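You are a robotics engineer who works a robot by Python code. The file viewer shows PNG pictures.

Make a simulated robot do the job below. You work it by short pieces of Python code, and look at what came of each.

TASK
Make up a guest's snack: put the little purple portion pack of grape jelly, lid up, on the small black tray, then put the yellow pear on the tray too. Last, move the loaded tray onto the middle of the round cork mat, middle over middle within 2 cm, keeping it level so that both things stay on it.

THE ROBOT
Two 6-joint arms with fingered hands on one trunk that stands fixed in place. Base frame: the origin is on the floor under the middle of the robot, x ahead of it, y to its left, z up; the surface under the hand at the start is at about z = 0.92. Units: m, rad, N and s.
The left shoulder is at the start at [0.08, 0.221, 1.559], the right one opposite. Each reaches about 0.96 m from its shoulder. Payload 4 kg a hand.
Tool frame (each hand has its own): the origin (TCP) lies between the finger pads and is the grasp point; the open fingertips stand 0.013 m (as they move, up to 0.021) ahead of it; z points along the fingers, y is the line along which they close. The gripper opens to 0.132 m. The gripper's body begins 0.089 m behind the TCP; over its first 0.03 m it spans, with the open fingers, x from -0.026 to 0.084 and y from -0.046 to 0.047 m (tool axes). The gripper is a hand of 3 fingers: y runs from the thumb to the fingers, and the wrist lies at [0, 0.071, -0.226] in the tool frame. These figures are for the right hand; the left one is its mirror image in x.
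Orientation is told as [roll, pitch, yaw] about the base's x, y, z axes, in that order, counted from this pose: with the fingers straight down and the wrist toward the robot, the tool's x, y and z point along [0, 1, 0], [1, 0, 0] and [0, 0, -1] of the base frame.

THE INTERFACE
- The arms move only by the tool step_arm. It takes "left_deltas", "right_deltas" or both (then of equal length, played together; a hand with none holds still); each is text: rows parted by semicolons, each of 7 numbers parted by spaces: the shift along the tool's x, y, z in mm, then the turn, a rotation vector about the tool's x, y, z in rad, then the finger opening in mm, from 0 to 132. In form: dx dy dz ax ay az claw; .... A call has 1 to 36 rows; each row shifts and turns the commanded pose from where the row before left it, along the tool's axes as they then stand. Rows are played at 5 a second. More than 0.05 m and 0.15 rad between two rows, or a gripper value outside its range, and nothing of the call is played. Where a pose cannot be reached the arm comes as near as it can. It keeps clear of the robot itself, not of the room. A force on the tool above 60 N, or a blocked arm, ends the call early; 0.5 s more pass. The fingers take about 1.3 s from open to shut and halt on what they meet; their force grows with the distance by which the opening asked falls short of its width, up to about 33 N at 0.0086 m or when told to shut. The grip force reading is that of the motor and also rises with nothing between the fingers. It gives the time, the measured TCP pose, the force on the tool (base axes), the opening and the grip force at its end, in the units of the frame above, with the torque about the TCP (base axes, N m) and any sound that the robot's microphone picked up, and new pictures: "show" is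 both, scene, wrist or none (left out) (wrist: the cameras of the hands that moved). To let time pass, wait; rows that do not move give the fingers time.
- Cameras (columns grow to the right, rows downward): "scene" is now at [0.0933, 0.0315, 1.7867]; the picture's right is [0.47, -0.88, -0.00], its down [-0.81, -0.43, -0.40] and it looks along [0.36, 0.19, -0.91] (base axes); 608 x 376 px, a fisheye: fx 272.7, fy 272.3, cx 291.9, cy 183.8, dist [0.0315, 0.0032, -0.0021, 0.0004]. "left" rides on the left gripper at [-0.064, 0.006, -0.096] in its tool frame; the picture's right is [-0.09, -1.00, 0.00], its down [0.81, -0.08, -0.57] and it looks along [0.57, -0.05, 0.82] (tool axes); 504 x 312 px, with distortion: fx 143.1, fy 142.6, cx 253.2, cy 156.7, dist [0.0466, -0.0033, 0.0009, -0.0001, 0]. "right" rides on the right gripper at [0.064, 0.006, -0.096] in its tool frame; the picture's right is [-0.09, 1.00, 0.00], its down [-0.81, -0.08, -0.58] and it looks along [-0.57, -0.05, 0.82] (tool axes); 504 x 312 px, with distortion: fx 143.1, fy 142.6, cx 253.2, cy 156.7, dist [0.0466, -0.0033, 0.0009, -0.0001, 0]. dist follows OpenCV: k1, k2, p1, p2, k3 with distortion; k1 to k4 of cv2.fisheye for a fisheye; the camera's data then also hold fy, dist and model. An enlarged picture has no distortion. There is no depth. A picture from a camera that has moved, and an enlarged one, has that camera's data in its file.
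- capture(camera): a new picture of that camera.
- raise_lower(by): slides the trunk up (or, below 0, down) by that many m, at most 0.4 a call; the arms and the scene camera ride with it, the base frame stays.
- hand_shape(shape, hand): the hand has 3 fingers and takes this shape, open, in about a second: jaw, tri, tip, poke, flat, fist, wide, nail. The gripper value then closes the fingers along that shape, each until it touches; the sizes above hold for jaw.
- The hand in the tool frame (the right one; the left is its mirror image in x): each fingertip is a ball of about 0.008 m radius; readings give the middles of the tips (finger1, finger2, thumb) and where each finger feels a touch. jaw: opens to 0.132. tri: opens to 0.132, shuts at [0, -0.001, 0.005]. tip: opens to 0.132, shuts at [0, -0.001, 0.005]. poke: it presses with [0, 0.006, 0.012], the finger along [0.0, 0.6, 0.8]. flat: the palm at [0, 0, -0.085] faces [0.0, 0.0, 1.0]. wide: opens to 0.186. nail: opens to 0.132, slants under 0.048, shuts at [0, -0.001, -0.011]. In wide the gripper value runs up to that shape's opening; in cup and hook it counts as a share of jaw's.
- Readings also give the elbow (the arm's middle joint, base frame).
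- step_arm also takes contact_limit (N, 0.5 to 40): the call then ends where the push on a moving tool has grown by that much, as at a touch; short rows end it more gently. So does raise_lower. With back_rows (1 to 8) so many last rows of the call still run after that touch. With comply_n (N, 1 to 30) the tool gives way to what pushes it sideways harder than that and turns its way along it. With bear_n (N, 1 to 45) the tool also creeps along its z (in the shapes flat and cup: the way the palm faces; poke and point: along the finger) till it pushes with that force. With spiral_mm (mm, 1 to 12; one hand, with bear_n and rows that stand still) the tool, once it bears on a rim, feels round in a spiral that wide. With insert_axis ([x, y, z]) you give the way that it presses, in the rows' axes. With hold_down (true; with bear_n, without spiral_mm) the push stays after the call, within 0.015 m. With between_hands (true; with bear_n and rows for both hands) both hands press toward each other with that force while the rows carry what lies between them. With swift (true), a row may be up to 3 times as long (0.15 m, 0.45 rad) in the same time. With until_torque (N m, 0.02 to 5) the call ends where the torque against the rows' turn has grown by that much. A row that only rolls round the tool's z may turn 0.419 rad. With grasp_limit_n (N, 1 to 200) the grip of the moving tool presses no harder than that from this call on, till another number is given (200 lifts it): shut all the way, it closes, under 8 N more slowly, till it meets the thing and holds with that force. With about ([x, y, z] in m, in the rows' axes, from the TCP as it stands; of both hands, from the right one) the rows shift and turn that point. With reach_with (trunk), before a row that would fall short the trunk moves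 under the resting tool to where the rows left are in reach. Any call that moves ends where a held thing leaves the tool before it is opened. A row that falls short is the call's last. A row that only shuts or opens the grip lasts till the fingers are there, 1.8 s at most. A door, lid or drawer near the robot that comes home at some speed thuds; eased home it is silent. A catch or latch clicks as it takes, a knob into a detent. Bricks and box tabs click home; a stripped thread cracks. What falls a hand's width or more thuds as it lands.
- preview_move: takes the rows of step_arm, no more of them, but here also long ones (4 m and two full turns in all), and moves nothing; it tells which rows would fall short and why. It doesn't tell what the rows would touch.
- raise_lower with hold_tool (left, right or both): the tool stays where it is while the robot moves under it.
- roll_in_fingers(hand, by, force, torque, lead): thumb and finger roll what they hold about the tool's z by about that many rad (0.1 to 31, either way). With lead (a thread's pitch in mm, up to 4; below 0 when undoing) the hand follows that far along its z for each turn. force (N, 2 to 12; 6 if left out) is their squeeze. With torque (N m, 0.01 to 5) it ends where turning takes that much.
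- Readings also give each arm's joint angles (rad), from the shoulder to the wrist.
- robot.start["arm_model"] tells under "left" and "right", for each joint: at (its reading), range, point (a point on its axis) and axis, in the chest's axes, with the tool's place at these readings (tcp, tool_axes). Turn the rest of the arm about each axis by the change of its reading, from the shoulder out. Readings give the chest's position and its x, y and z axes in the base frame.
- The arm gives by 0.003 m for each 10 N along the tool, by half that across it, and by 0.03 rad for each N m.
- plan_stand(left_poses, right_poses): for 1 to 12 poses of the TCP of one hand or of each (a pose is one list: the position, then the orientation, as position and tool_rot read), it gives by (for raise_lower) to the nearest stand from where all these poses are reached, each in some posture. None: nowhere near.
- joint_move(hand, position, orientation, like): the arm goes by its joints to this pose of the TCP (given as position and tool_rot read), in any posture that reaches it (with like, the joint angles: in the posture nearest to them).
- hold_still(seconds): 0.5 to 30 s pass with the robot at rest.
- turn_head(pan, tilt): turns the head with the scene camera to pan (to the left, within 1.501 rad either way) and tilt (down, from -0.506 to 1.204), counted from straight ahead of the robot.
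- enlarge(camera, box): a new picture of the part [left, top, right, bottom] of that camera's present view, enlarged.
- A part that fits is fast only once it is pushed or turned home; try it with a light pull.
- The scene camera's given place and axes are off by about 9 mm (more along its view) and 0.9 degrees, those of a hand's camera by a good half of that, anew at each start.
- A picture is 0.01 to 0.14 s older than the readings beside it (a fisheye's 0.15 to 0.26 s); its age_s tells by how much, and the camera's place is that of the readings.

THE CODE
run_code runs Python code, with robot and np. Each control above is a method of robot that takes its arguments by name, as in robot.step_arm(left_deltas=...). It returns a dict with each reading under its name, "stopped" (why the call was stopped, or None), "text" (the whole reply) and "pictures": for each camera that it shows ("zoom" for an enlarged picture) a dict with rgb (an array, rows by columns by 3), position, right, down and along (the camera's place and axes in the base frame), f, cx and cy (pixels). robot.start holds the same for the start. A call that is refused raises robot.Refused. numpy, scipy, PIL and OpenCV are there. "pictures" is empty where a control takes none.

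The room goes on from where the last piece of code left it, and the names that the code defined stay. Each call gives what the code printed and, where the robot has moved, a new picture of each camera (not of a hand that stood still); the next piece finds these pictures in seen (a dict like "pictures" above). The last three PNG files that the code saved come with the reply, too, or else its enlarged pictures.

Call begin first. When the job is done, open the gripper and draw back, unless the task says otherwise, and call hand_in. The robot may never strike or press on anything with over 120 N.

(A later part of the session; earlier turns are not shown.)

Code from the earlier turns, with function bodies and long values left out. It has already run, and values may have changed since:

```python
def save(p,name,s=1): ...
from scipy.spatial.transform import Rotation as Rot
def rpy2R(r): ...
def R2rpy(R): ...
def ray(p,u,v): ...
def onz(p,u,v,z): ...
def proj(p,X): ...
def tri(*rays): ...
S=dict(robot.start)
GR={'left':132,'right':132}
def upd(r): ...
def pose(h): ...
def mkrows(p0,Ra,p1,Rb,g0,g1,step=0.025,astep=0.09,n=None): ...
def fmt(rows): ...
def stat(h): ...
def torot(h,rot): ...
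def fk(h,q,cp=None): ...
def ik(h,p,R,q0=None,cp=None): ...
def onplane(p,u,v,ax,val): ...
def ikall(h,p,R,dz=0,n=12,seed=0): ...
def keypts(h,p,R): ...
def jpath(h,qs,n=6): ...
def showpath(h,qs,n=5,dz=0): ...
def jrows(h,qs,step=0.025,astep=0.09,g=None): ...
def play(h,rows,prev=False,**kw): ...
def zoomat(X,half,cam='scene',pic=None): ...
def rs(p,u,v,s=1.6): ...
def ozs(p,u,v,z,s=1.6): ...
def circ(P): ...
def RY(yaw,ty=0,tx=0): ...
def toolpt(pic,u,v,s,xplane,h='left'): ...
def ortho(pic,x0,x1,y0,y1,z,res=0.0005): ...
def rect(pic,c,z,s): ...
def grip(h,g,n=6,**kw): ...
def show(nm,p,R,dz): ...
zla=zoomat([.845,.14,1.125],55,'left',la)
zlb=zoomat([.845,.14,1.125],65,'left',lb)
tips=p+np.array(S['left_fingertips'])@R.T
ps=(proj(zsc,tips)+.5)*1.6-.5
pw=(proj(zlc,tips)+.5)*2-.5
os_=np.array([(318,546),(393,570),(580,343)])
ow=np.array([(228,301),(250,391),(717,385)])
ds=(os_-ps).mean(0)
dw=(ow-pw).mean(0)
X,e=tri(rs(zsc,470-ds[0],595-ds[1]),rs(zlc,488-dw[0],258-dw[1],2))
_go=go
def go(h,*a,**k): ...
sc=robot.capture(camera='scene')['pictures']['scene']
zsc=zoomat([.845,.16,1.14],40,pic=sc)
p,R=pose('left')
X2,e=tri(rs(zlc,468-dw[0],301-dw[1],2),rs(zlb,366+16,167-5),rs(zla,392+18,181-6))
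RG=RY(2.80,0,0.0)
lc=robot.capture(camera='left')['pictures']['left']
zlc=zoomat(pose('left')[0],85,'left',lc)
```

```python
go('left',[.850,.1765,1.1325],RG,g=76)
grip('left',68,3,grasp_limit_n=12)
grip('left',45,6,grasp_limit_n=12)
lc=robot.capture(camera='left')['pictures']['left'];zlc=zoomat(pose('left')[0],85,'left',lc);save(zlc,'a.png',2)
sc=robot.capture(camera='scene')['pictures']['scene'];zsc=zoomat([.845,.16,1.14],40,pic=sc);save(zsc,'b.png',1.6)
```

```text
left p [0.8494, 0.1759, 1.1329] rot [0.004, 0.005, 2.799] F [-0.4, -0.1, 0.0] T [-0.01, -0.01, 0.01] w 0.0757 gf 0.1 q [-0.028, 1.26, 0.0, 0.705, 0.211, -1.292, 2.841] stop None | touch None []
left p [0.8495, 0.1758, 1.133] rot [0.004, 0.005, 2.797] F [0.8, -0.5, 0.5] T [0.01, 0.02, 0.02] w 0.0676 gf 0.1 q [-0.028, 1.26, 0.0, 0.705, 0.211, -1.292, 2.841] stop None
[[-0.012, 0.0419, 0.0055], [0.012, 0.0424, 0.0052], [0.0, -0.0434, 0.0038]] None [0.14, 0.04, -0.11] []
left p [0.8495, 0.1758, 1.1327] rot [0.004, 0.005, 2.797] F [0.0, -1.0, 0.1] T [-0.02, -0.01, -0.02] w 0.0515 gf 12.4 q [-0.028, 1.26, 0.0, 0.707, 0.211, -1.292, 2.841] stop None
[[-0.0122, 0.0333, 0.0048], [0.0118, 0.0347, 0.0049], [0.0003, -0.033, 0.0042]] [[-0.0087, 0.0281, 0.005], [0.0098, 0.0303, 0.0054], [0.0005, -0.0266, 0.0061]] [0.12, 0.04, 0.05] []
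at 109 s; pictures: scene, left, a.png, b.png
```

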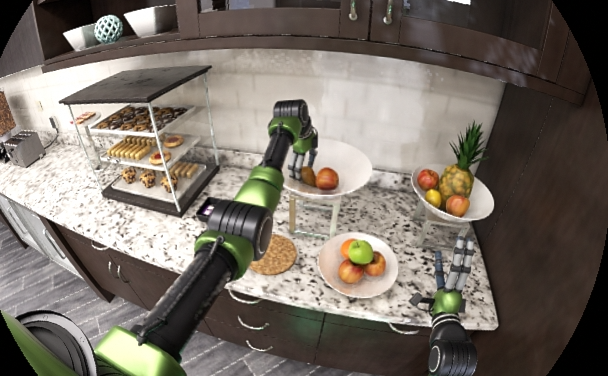

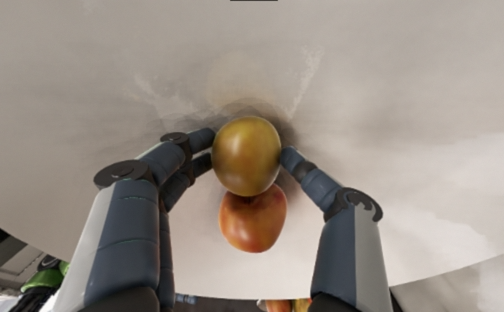

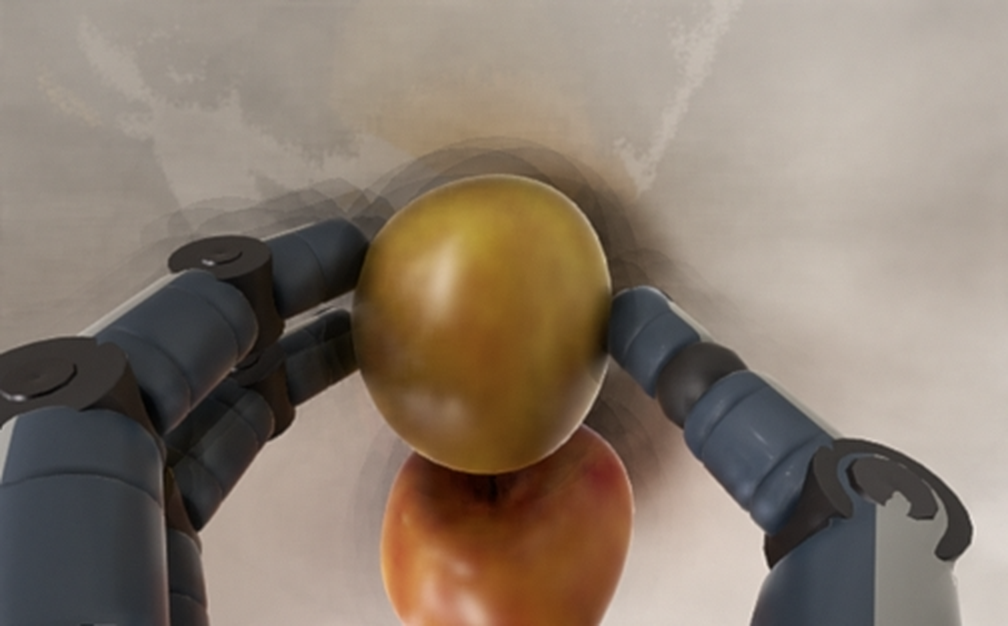

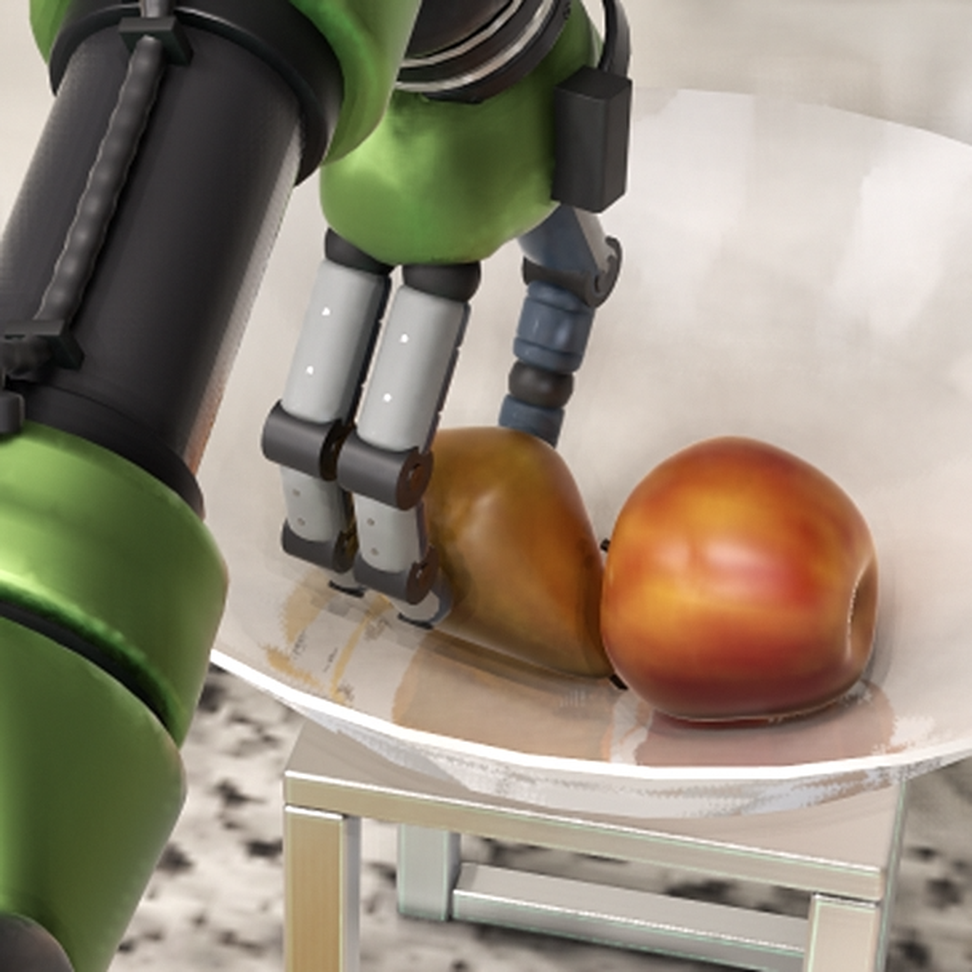

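```python
zs_before=zsc
p=pose('left')[0]
go('left',p+[-.001,.012,.010],RG,step=.0012)
go('left',p+[-.004,.025,.035],RG,step=.004,hold=3)
print(S.get('left_mean force'),S['left_fingertips'])
lc=robot.capture(camera='left')['pictures']['left'];zlc=zoomat(pose('left')[0],85,'left',lc);save(zlc,'a.png',2)
sc=robot.capture(camera='scene')['pictures']['scene'];zsc=zoomat([.845,.16,1.14],40,pic=sc);save(zsc,'b.png',1.6)
```

```text
left p [0.8475, 0.1885, 1.1434] rot [-0.004, -0.003, 2.804] F [-0.1, 0.0, -1.9] T [-0.02, -0.02, 0.0] w 0.0512 gf 12.3 q [-0.014, 1.264, 0.0, 0.731, 0.209, -1.325, 2.838] stop None | touch [[-0.009, 0.0281, 0.0049], [0.0093, 0.0303, 0.0053], [0.0005, -0.0274, 0.0058]] []
left p [0.8458, 0.2004, 1.1677] rot [-0.005, -0.002, 2.806] F [-0.5, -0.3, -1.6] T [0.03, 0.0, 0.03] w 0.0512 gf 12.5 q [0.003, 1.293, 0.0, 0.74, 0.218, -1.367, 2.829] stop None | touch [[-0.0092, 0.0276, 0.0052], [0.0086, 0.0295, 0.006], [0.0012, -0.0273, 0.006]] []
[0.15, 0.32, -1.61] [[-0.0124, 0.0336, 0.005], [0.0118, 0.0347, 0.0049], [0.0002, -0.0326, 0.0045]]
at 115 s; pictures: scene, left, a.png, b.png
```

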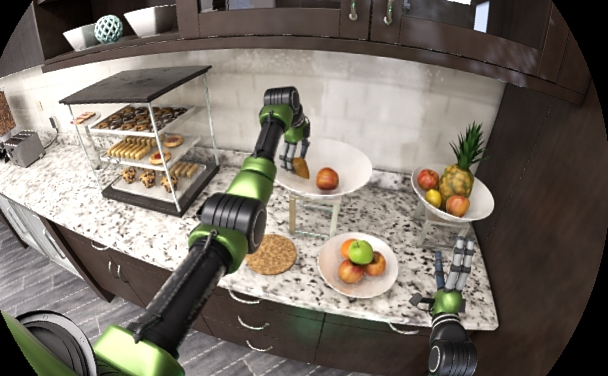

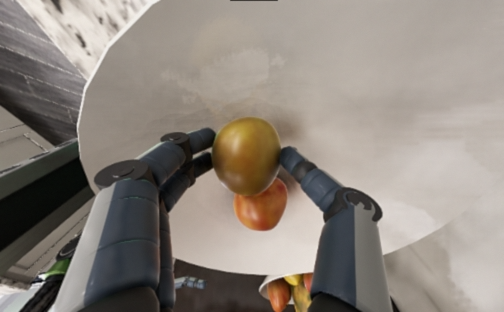

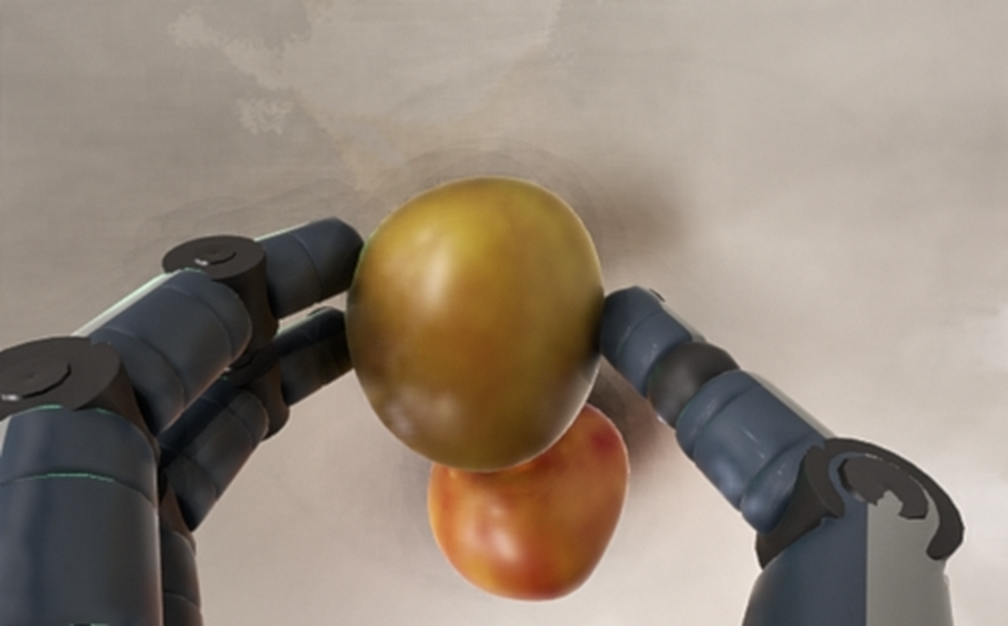

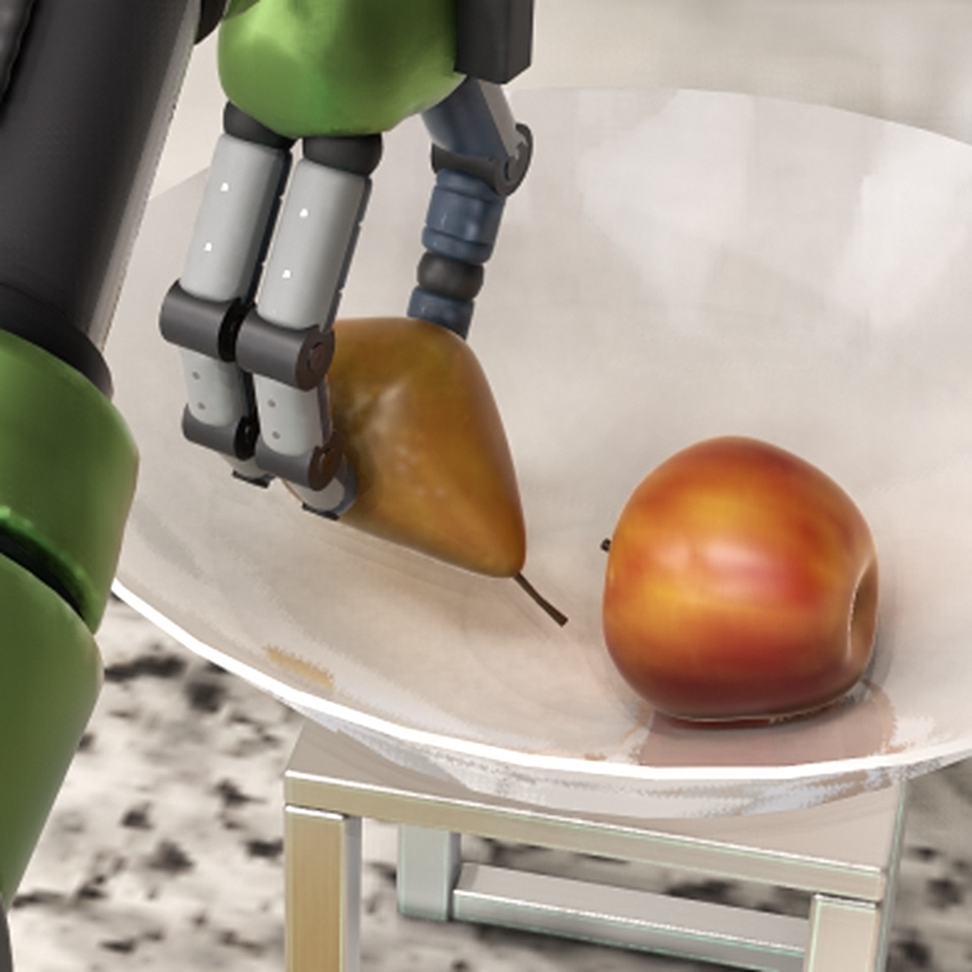

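```python
obsA=(zsc,pose('left'))
go('left',[.825,.205,1.215],RY(2.80,0,.22),step=.008,astep=.04)
go('left',[.80,.225,1.255],RY(2.80,0,.32),step=.008,astep=.04)
go('left',[.76,.40,1.255],RY(2.95,0,.32),step=.015,astep=.04)
go('left',[.76,.45,1.15],RY(3.05,0,.15),step=.015,astep=.04,hold=2)
print(S.get('left_mean force'),S['left_fingertips'])
sc=robot.capture(camera='scene')['pictures']['scene'];zsc=zoomat(pose('left')[0],45,pic=sc);save(zsc,'b.png',1.6)
```

```text
left p [0.8239, 0.2055, 1.216] rot [0.008, 0.217, 2.791] F [-0.1, 0.2, -2.0] T [0.0, 0.01, 0.0] w 0.0512 gf 11.4 q [0.042, 1.126, 0.0, 1.201, 0.316, -1.456, 2.862] stop None | touch [[-0.0089, 0.0278, 0.0045], [0.0094, 0.0297, 0.0067], [0.0003, -0.0276, 0.006]] []
left p [0.8012, 0.2249, 1.2532] rot [-0.002, 0.324, 2.804] F [-0.2, -0.3, -1.2] T [0.0, -0.03, 0.01] w 0.0512 gf 12.6 q [0.084, 1.079, 0.0, 1.405, 0.356, -1.504, 2.885] stop None | touch [[-0.0084, 0.0276, 0.0046], [0.0093, 0.0302, 0.0064], [0.0004, -0.027, 0.0063]] []
left p [0.7578, 0.4014, 1.254] rot [0.006, 0.321, 2.948] F [-0.5, 0.6, -2.3] T [-0.03, 0.01, 0.0] w 0.051 gf 12.0 q [0.367, 1.063, 0.0, 1.452, 0.471, -1.573, 2.829] stop None | touch [[-0.0089, 0.0281, 0.0055], [0.0086, 0.0294, 0.0066], [0.0018, -0.0269, 0.0064]] []
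left p [0.7619, 0.45, 1.1505] rot [0.001, 0.148, 3.052] F [-0.1, 0.2, -1.7] T [0.02, 0.01, -0.01] w 0.051 gf 12.6 q [0.393, 1.005, 0.0, 1.269, 0.356, -1.489, 2.78] stop None | touch [[-0.0091, 0.0281, 0.0059], [0.0083, 0.0302, 0.0061], [0.0009, -0.0277, 0.0059]] []
[0.2, 0.34, -1.88] [[-0.0124, 0.0336, 0.005], [0.0118, 0.0347, 0.0049], [0.0002, -0.0326, 0.0045]]
at 124 s; pictures: scene, left, b.png
```

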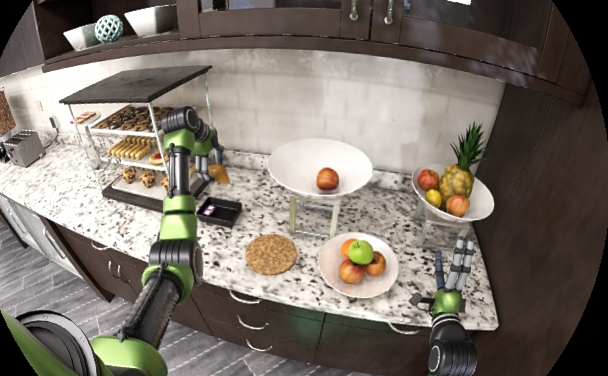

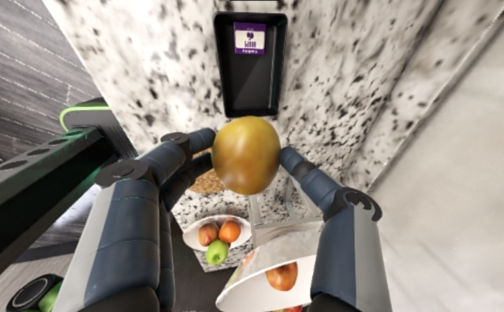

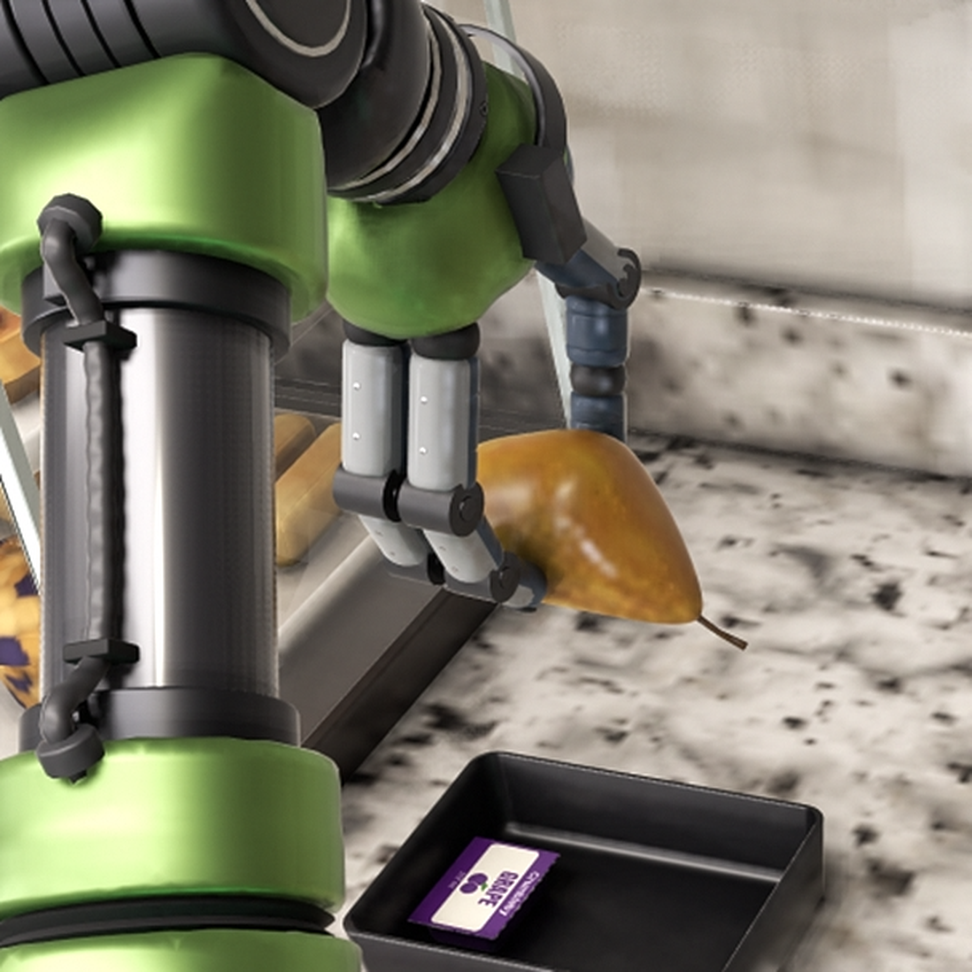

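```python
def rsc(pic,u,v,s=1.6):
    k=pic['f']/2026*s/1.6
    return rs(pic,u-27*k,v-10*k,s)
def intool(r,ps): p,R=ps;return R.T@(r[0]-p),R.T@r[1]
obsB=(zsc,pose('left'))
for n,a,b in (('tip',(517,573),(699,617)),('stem',(564,622),(745,646))):
    ra=intool(rsc(obsA[0],*a),obsA[1]);rb=intool(rsc(obsB[0],*b),obsB[1])
    print(n,tri(ra,rb),[o+d*(0-o[1])/d[1] for o,d in (ra,rb)])
for uv in [(660,622),(600,615),(550,603),(580,429),(640,462),(680,540)]:
    o,d=intool(rsc(obsB[0],*uv),obsB[1]);print(uv,o+d*(0-o[1])/d[1])
print(d)
lc=robot.capture(camera='left')['pictures']['left']
zt=zoomat([.795,.478,.95],65,'left',lc);save(zt,'a.png',2)
```

```text
tip (array([ 0.047 , -0.0006,  0.0387]), [np.float64(0.001163839468256091), np.float64(0.0011638394682561258)]) [array([0.0482, 0.    , 0.039 ]), array([0.0466, 0.    , 0.0372])]
stem (array([ 0.0609, -0.0021,  0.0498]), [np.float64(0.0014073729631891394), np.float64(0.001407372963189067)]) [array([0.0631, 0.    , 0.049 ]), array([0.0616, 0.    , 0.0464])]
(660, 622) [0.0303 0.     0.0439]
(600, 615) [0.0065 0.     0.047 ]
(550, 603) [-0.0128  0.      0.0465]
(580, 429) [ 0.0226  0.     -0.0369]
(640, 462) [ 0.0417  0.     -0.0279]
(680, 540) [0.0481 0.     0.003 ]
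[-0.4963 -0.5945  0.6327]
at 124 s; pictures: a.png
```

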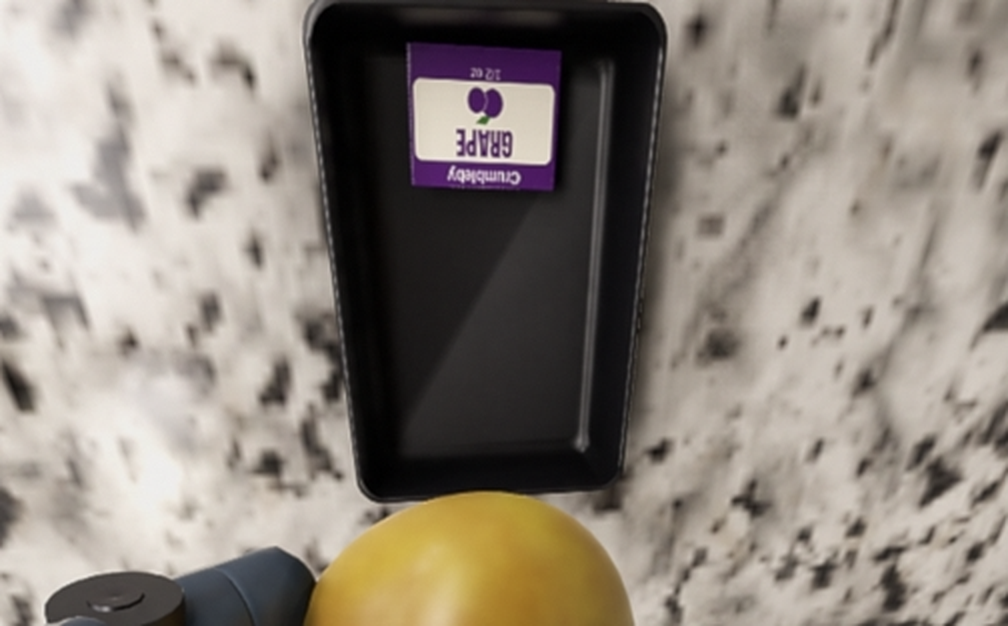

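```python
def corr(pic,h='left'):
    q=dict(pic);q['position']=np.array(pic['position'])+0.0040*np.array(pic['right'])-0.0012*np.array(pic['down']);return q
ztc=corr(zt)
for uv in [(305,35),(355,470),(666,35),(626,462),(400,502),(590,491),(480,1)]: print(uv,ozs(ztc,*uv,.96,2))
P=rect(ztc,[(407,42),(561,51),(555,191),(411,184)],.939,2);print(P)
RPl=RY(3.08,.24,0.0)
q,e=ik('left',np.array([.796,.484,.955]),RPl,None,np.array([.003,0,1.25]));print(q,e,fk('left',q,np.array([.003,0,1.25]))[2][[3,5]])
print(keypts('left',np.array([.796,.484,.955]),RPl))
```

```text
(305, 35) [0.7369 0.5504 0.96  ]
(355, 470) [0.7368 0.4235 0.96  ]
(666, 35) [0.8455 0.5527 0.96  ]
(626, 462) [0.8473 0.4217 0.96  ]
(400, 502) [0.7533 0.4095 0.96  ]
(590, 491) [0.8329 0.4102 0.96  ]
(480, 1) [0.7881 0.5588 0.96  ]
0.939 [0.792  0.5327 0.939 ] [(0.05, -1.3), (0.0374, -90.2), (0.0512, 177.9), (0.0367, 88.0)]
[[0.7674 0.5518 0.939 ]
 [0.8174 0.5507 0.939 ]
 [0.8172 0.5132 0.939 ]
 [0.7661 0.5151 0.939 ]]
[ 0.4587  1.3643  0.      0.2114  0.5695 -1.0746  2.5634] 0.00736445631120425 [[0.4137 0.386  1.2105]
 [0.7204 0.5375 1.1743]]
[[0.7202 0.4739 0.9452]
 [0.7217 0.4972 0.9395]
 [0.8717 0.4762 0.9424]
 [0.7127 0.4987 0.9939]
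 [0.8804 0.4883 0.9939]
 [0.8023 0.5868 1.0225]
 [0.7284 0.542  1.1745]]
at 124 s; pictures: none, as the robot has not moved
```

```python
r=upd(robot.raise_lower(by=-0.10,hold_tool='left'));stat('left');print(S['chest position'])
RPl=RY(3.08,.22,0.0)@Rot.from_rotvec([.11,0,0]).as_matrix()
go('left',[.793,.484,.955],RPl,prev=True)
go('left',[.793,.484,1.015],RPl,step=.012,astep=.04,hold=2)
lc=robot.capture(camera='left')['pictures']['left'];zlc=zoomat(pose('left')[0]-[0,0,.03],95,'left',lc);save(zlc,'a.png',2)
sc=robot.capture(camera='scene')['pictures']['scene'];zsc=zoomat([.793,.48,.98],42,pic=sc);save(zsc,'b.png',1.6)
```

```text
left p [0.7619, 0.4508, 1.1524] rot [0.001, 0.15, 3.052] F [0.4, 0.3, -1.1] T [0.03, 0.05, 0.02] w 0.0509 gf 12.1 q [0.391, 1.192, 0.0, 1.206, 0.354, -1.606, 2.822] stop None
[0.0033, 0.0002, 1.2442]
every row is in reach
left fingertips at the last pose, as now bent (base frame): [[0.761, 0.496, 0.943], [0.758, 0.473, 0.948], [0.826, 0.482, 0.954]]
 | touch None []
left p [0.7942, 0.484, 1.0144] rot [0.217, 0.111, 3.109] F [0.4, -0.1, -1.9] T [0.02, 0.03, -0.02] w 0.0507 gf 12.6 q [0.469, 1.178, 0.0, 0.771, 0.532, -1.3, 2.74] stop None | touch [[-0.0089, 0.0281, 0.0056], [0.0094, 0.03, 0.0066], [0.0016, -0.027, 0.0055]] []
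at 129 s; pictures: scene, right, left, a.png, b.png
```

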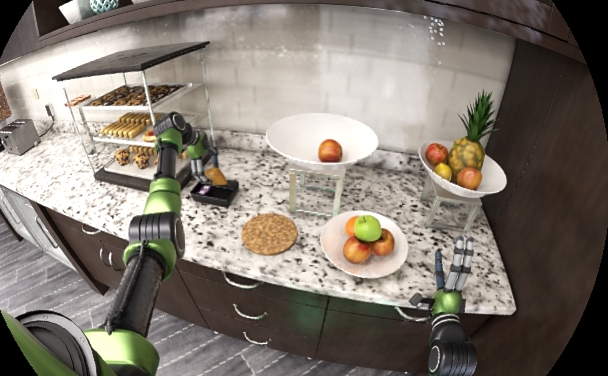

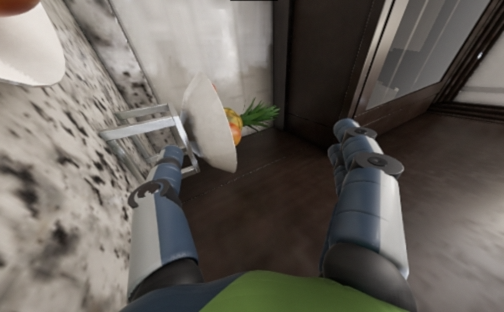

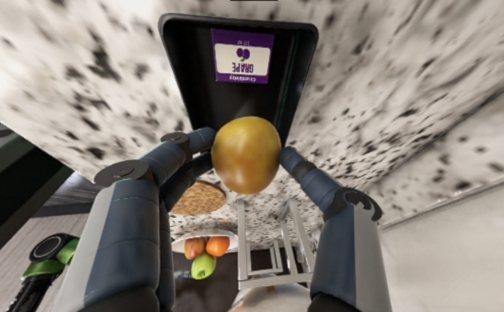

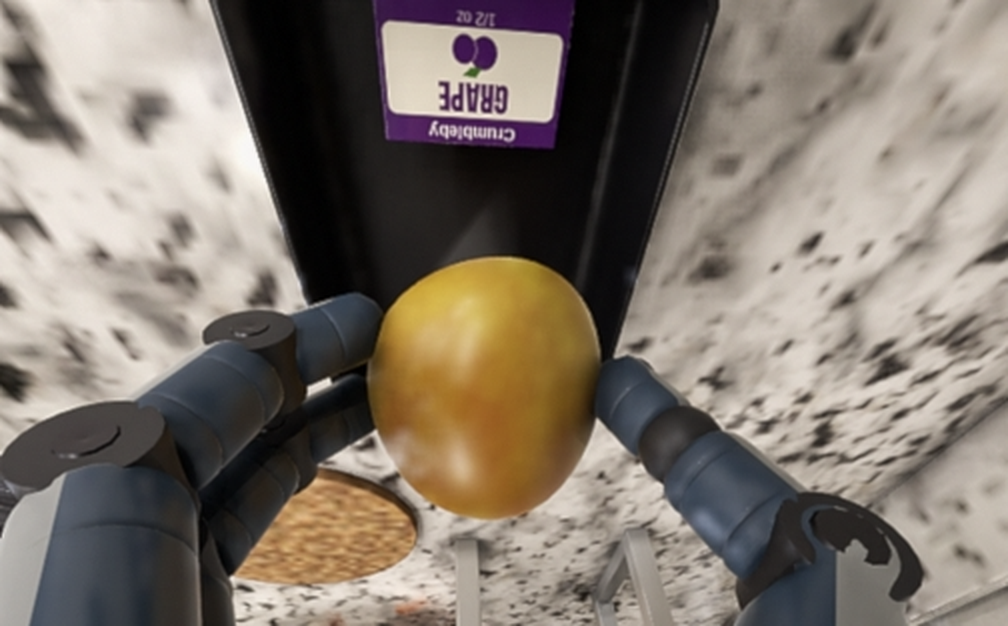

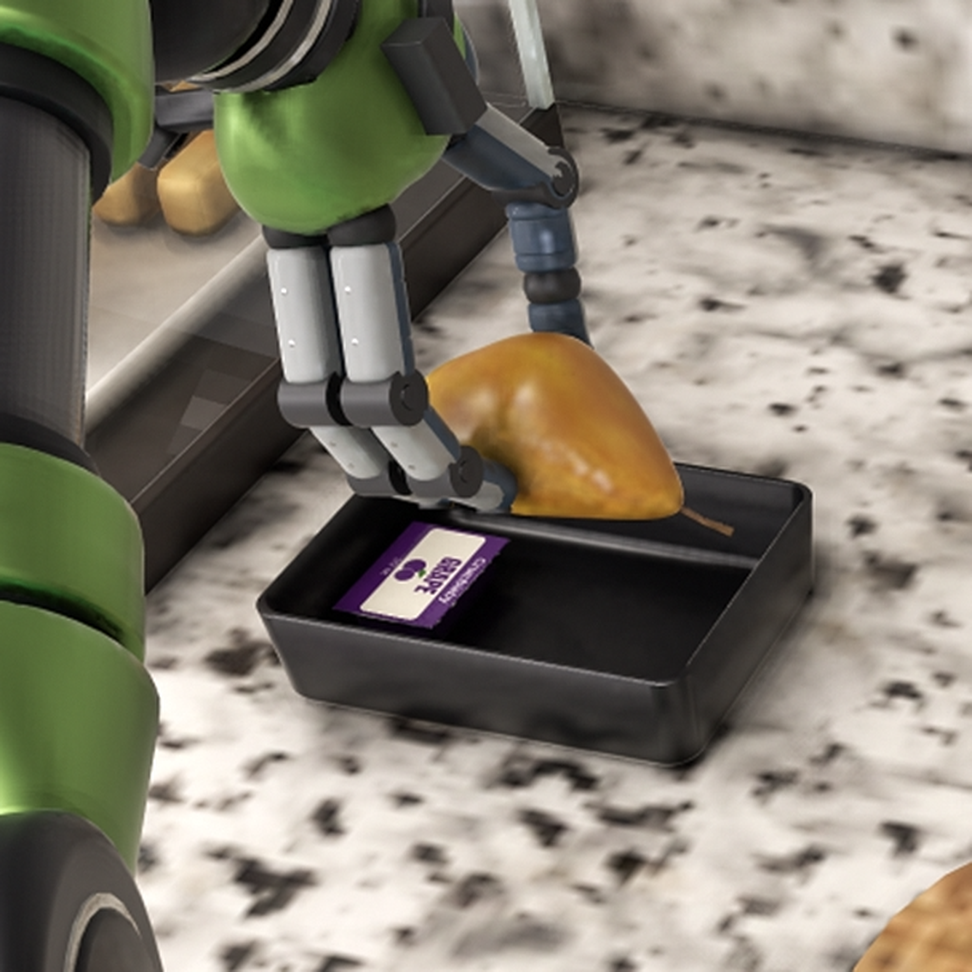

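```python
for uv in [(210,0),(300,290),(718,10),(612,355)]: print(uv,ozs(corr(zlc),*uv,.96,2))
go('left',[.795,.4845,.985],RPl,step=.005,contact_limit=2.5)
if not S['stopped']:
    go('left',[.795,.4845,.945],RPl,step=.002,contact_limit=2)
r=upd(robot.hold_still(seconds=.6));print(r['left_mean force'],r.get('left_touch'))
lc=robot.capture(camera='left')['pictures']['left'];zlc=zoomat(pose('left')[0]-[0,0,.02],105,'left',lc);save(zlc,'a.png',2)
sc=robot.capture(camera='scene')['pictures']['scene'];zsc=zoomat([.793,.48,.96],36,pic=sc);save(zsc,'b.png',1.6)
```

```text
(210, 0) [0.7354 0.5469 0.96  ]
(300, 290) [0.7353 0.4746 0.96  ]
(718, 10) [0.8448 0.5504 0.96  ]
(612, 355) [0.8445 0.4439 0.96  ]
left p [0.7927, 0.4866, 0.9851] rot [0.218, 0.1, 3.103] F [-0.1, 0.2, -1.6] T [-0.03, -0.01, -0.01] w 0.0507 gf 11.8 q [0.471, 1.157, 0.0, 0.731, 0.546, -1.262, 2.702] stop None | touch [[-0.0087, 0.0279, 0.0052], [0.0092, 0.0302, 0.0069], [0.0014, -0.027, 0.0059]] []
left p [0.7955, 0.4841, 0.9602] rot [0.226, 0.11, 3.104] F [0.1, -0.1, -1.8] T [0.0, -0.01, -0.01] w 0.0503 gf 12.3 q [0.471, 1.136, 0.0, 0.696, 0.565, -1.21, 2.674] stop stopped in row 15 (left hand): the force on the tool changed by as much as was asked; the commanded pose now lies on the row's line, as far along as the tool got | touch [[-0.009, 0.0283, 0.005], [0.0088, 0.0302, 0.0072], [0.0007, -0.0261, 0.0058]] []
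[0.03, -0.18, -1.17] [[-0.0106, 0.0282, 0.0053], [0.0094, 0.0305, 0.0065], [0.0006, -0.0266, 0.006]]
at 135 s; pictures: scene, left, a.png, b.png
```

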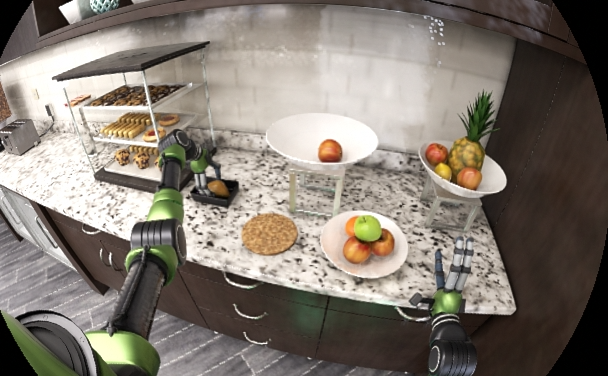

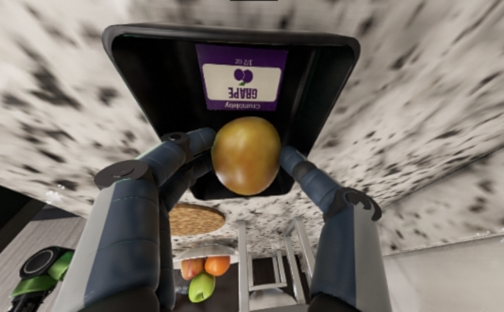

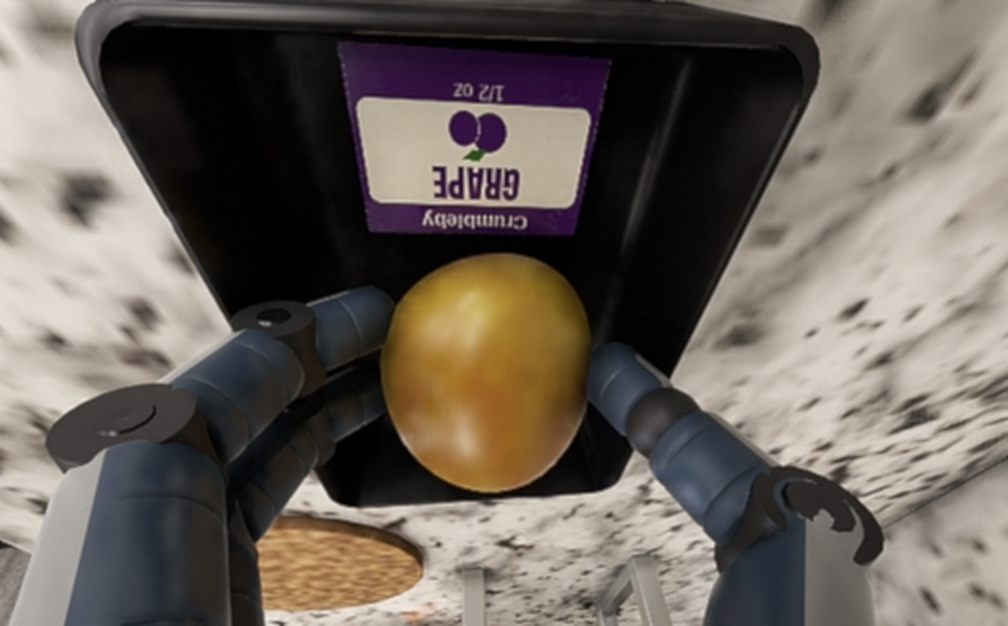

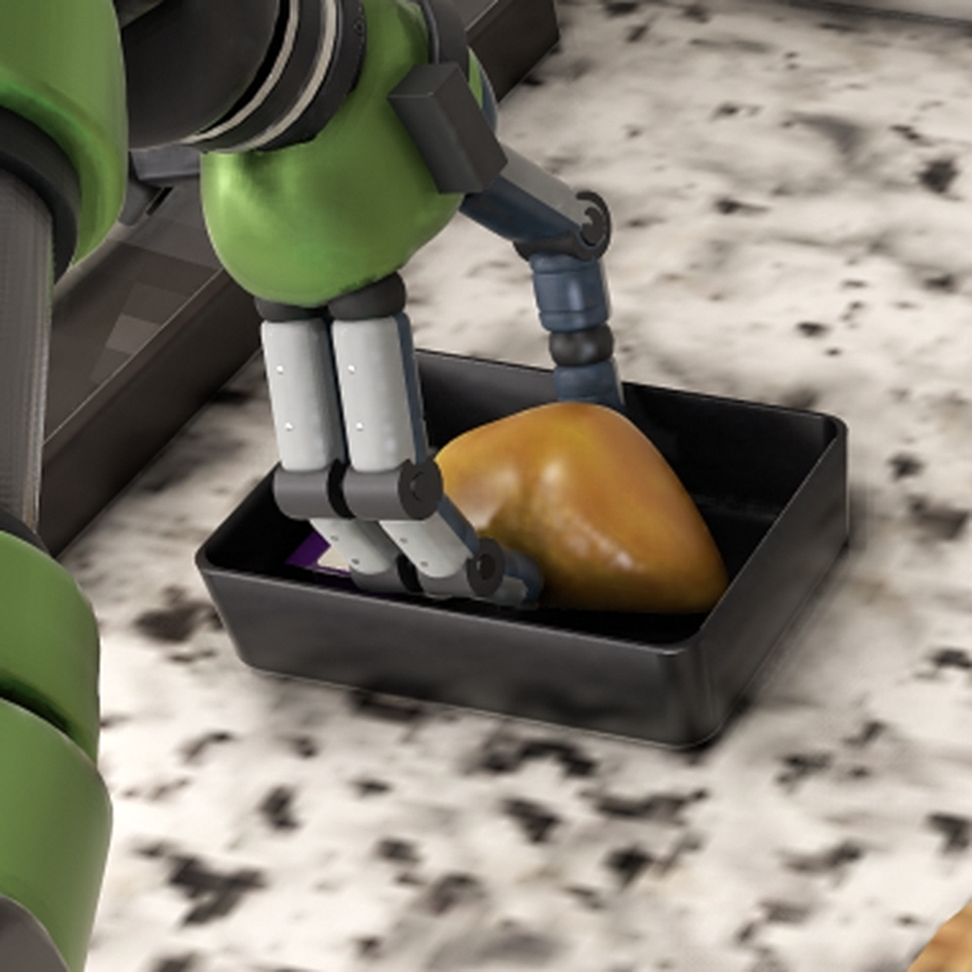

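```python
def nudge(h,d,n=3,**kw):
    p,R=pose(h);dl=R.T@np.array(d,float)*1000
    r=upd(robot.step_arm(**{h+'_deltas':fmt([list(dl)+[0,0,0,GR[h]]]+[[0]*6+[GR[h]]]*n)},**kw))
    print(S[h+'_position'],r.get(h+'_mean force'),S[h+'_ft_torque'],S[h+'_grip_width'],r.get(h+'_touch'),r['stopped']);return r
for i in range(6):
    r=nudge('left',[0,0,-.001],4)
    if r['left_mean force'][2]>0.2: break
lc=robot.capture(camera='left')['pictures']['left'];zlc=zoomat(pose('left')[0]-[0,0,.02],105,'left',lc);save(zlc,'a.png',2)
sc=robot.capture(camera='scene')['pictures']['scene'];zsc=zoomat([.793,.48,.96],36,pic=sc);save(zsc,'b.png',1.6)
```

```text
[0.795, 0.4845, 0.9597] [0.18, -0.24, 1.81] [0.0, -0.03, 0.02] 0.0503 [[-0.0096, 0.0289, 0.0046], [0.0092, 0.0298, 0.0063], [0.0011, -0.0268, 0.0061]] None
at 136 s; pictures: scene, a.png, b.png
```

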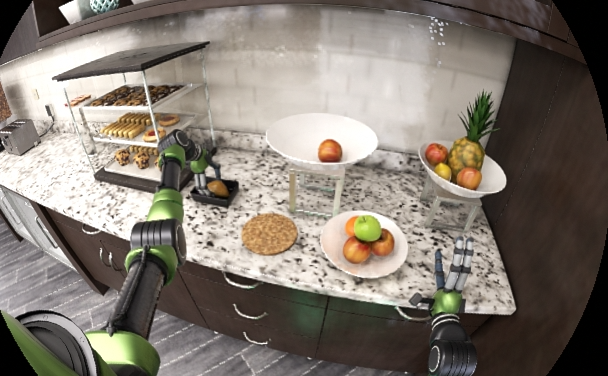

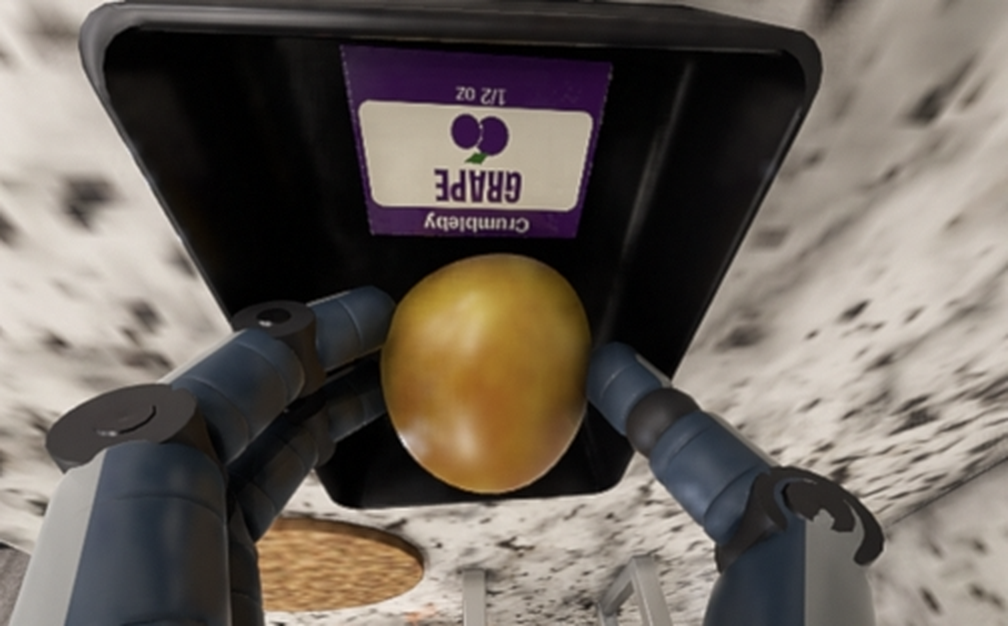

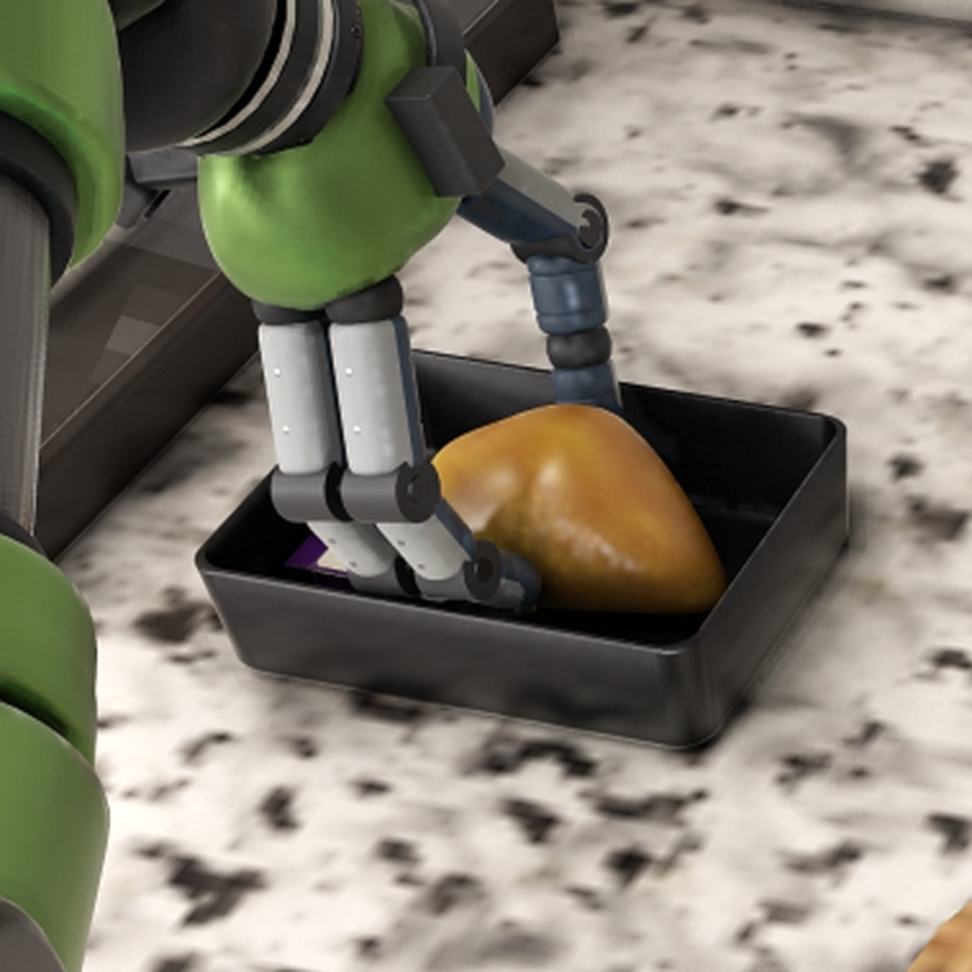

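```python
grip('left',58,4)
grip('left',66,5)
r=upd(robot.hold_still(seconds=1))
p,R=pose('left')
go('left',p+[0,0.002,.02],step=.004,contact_limit=3)
go('left',p+[-.002,0.004,.075],step=.008,hold=3)
lc=robot.capture(camera='left')['pictures']['left'];zlc=zoomat([.793,.484,.95],90,'left',lc);save(zlc,'a.png',2)
sc=robot.capture(camera='scene')['pictures']['scene'];zsc=zoomat([.793,.48,.96],36,pic=sc);save(zsc,'b.png',1.6)
```

```text
left p [0.7954, 0.4849, 0.9586] rot [0.226, 0.11, 3.104] F [1.1, -0.9, 1.0] T [-0.01, 0.04, -0.02] w 0.0579 gf 0.0 q [0.471, 1.136, 0.0, 0.693, 0.565, -1.208, 2.67] stop None
[[-0.0122, 0.0368, 0.0049], [0.0119, 0.0387, 0.0053], [-0.0007, -0.0365, 0.0036]] [[-0.0119, 0.0583, -0.0102], [0.0092, 0.0342, 0.0054], None] [0.96, -0.03, 1.48] []
left p [0.7939, 0.4844, 0.9613] rot [0.223, 0.092, 3.101] F [-3.6, 0.6, 6.7] T [0.13, 0.66, -0.06] w 0.0645 gf 0.0 q [0.469, 1.154, 0.0, 0.67, 0.555, -1.215, 2.672] stop None
[[-0.0126, 0.0405, 0.0041], [0.0117, 0.0423, 0.0052], [0.0, -0.0401, 0.0035]] [[-0.0123, 0.0563, -0.0059], None, [-0.0038, -0.0478, 0.0061]] [-1.25, 0.51, 4.79] []
left p [0.7946, 0.4857, 0.9792] rot [0.226, 0.109, 3.104] F [0.2, 0.7, 0.7] T [0.0, 0.04, 0.0] w 0.0647 gf 0.0 q [0.475, 1.15, 0.0, 0.724, 0.559, -1.246, 2.693] stop None | touch None []
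left p [0.7904, 0.4891, 1.0365] rot [0.226, 0.109, 3.104] F [0.0, 0.5, 0.7] T [0.01, -0.02, 0.02] w 0.0648 gf 0.2 q [0.48, 1.215, 0.0, 0.764, 0.546, -1.337, 2.745] stop None | touch None []
at 146 s; pictures: scene, left, a.png, b.png
```

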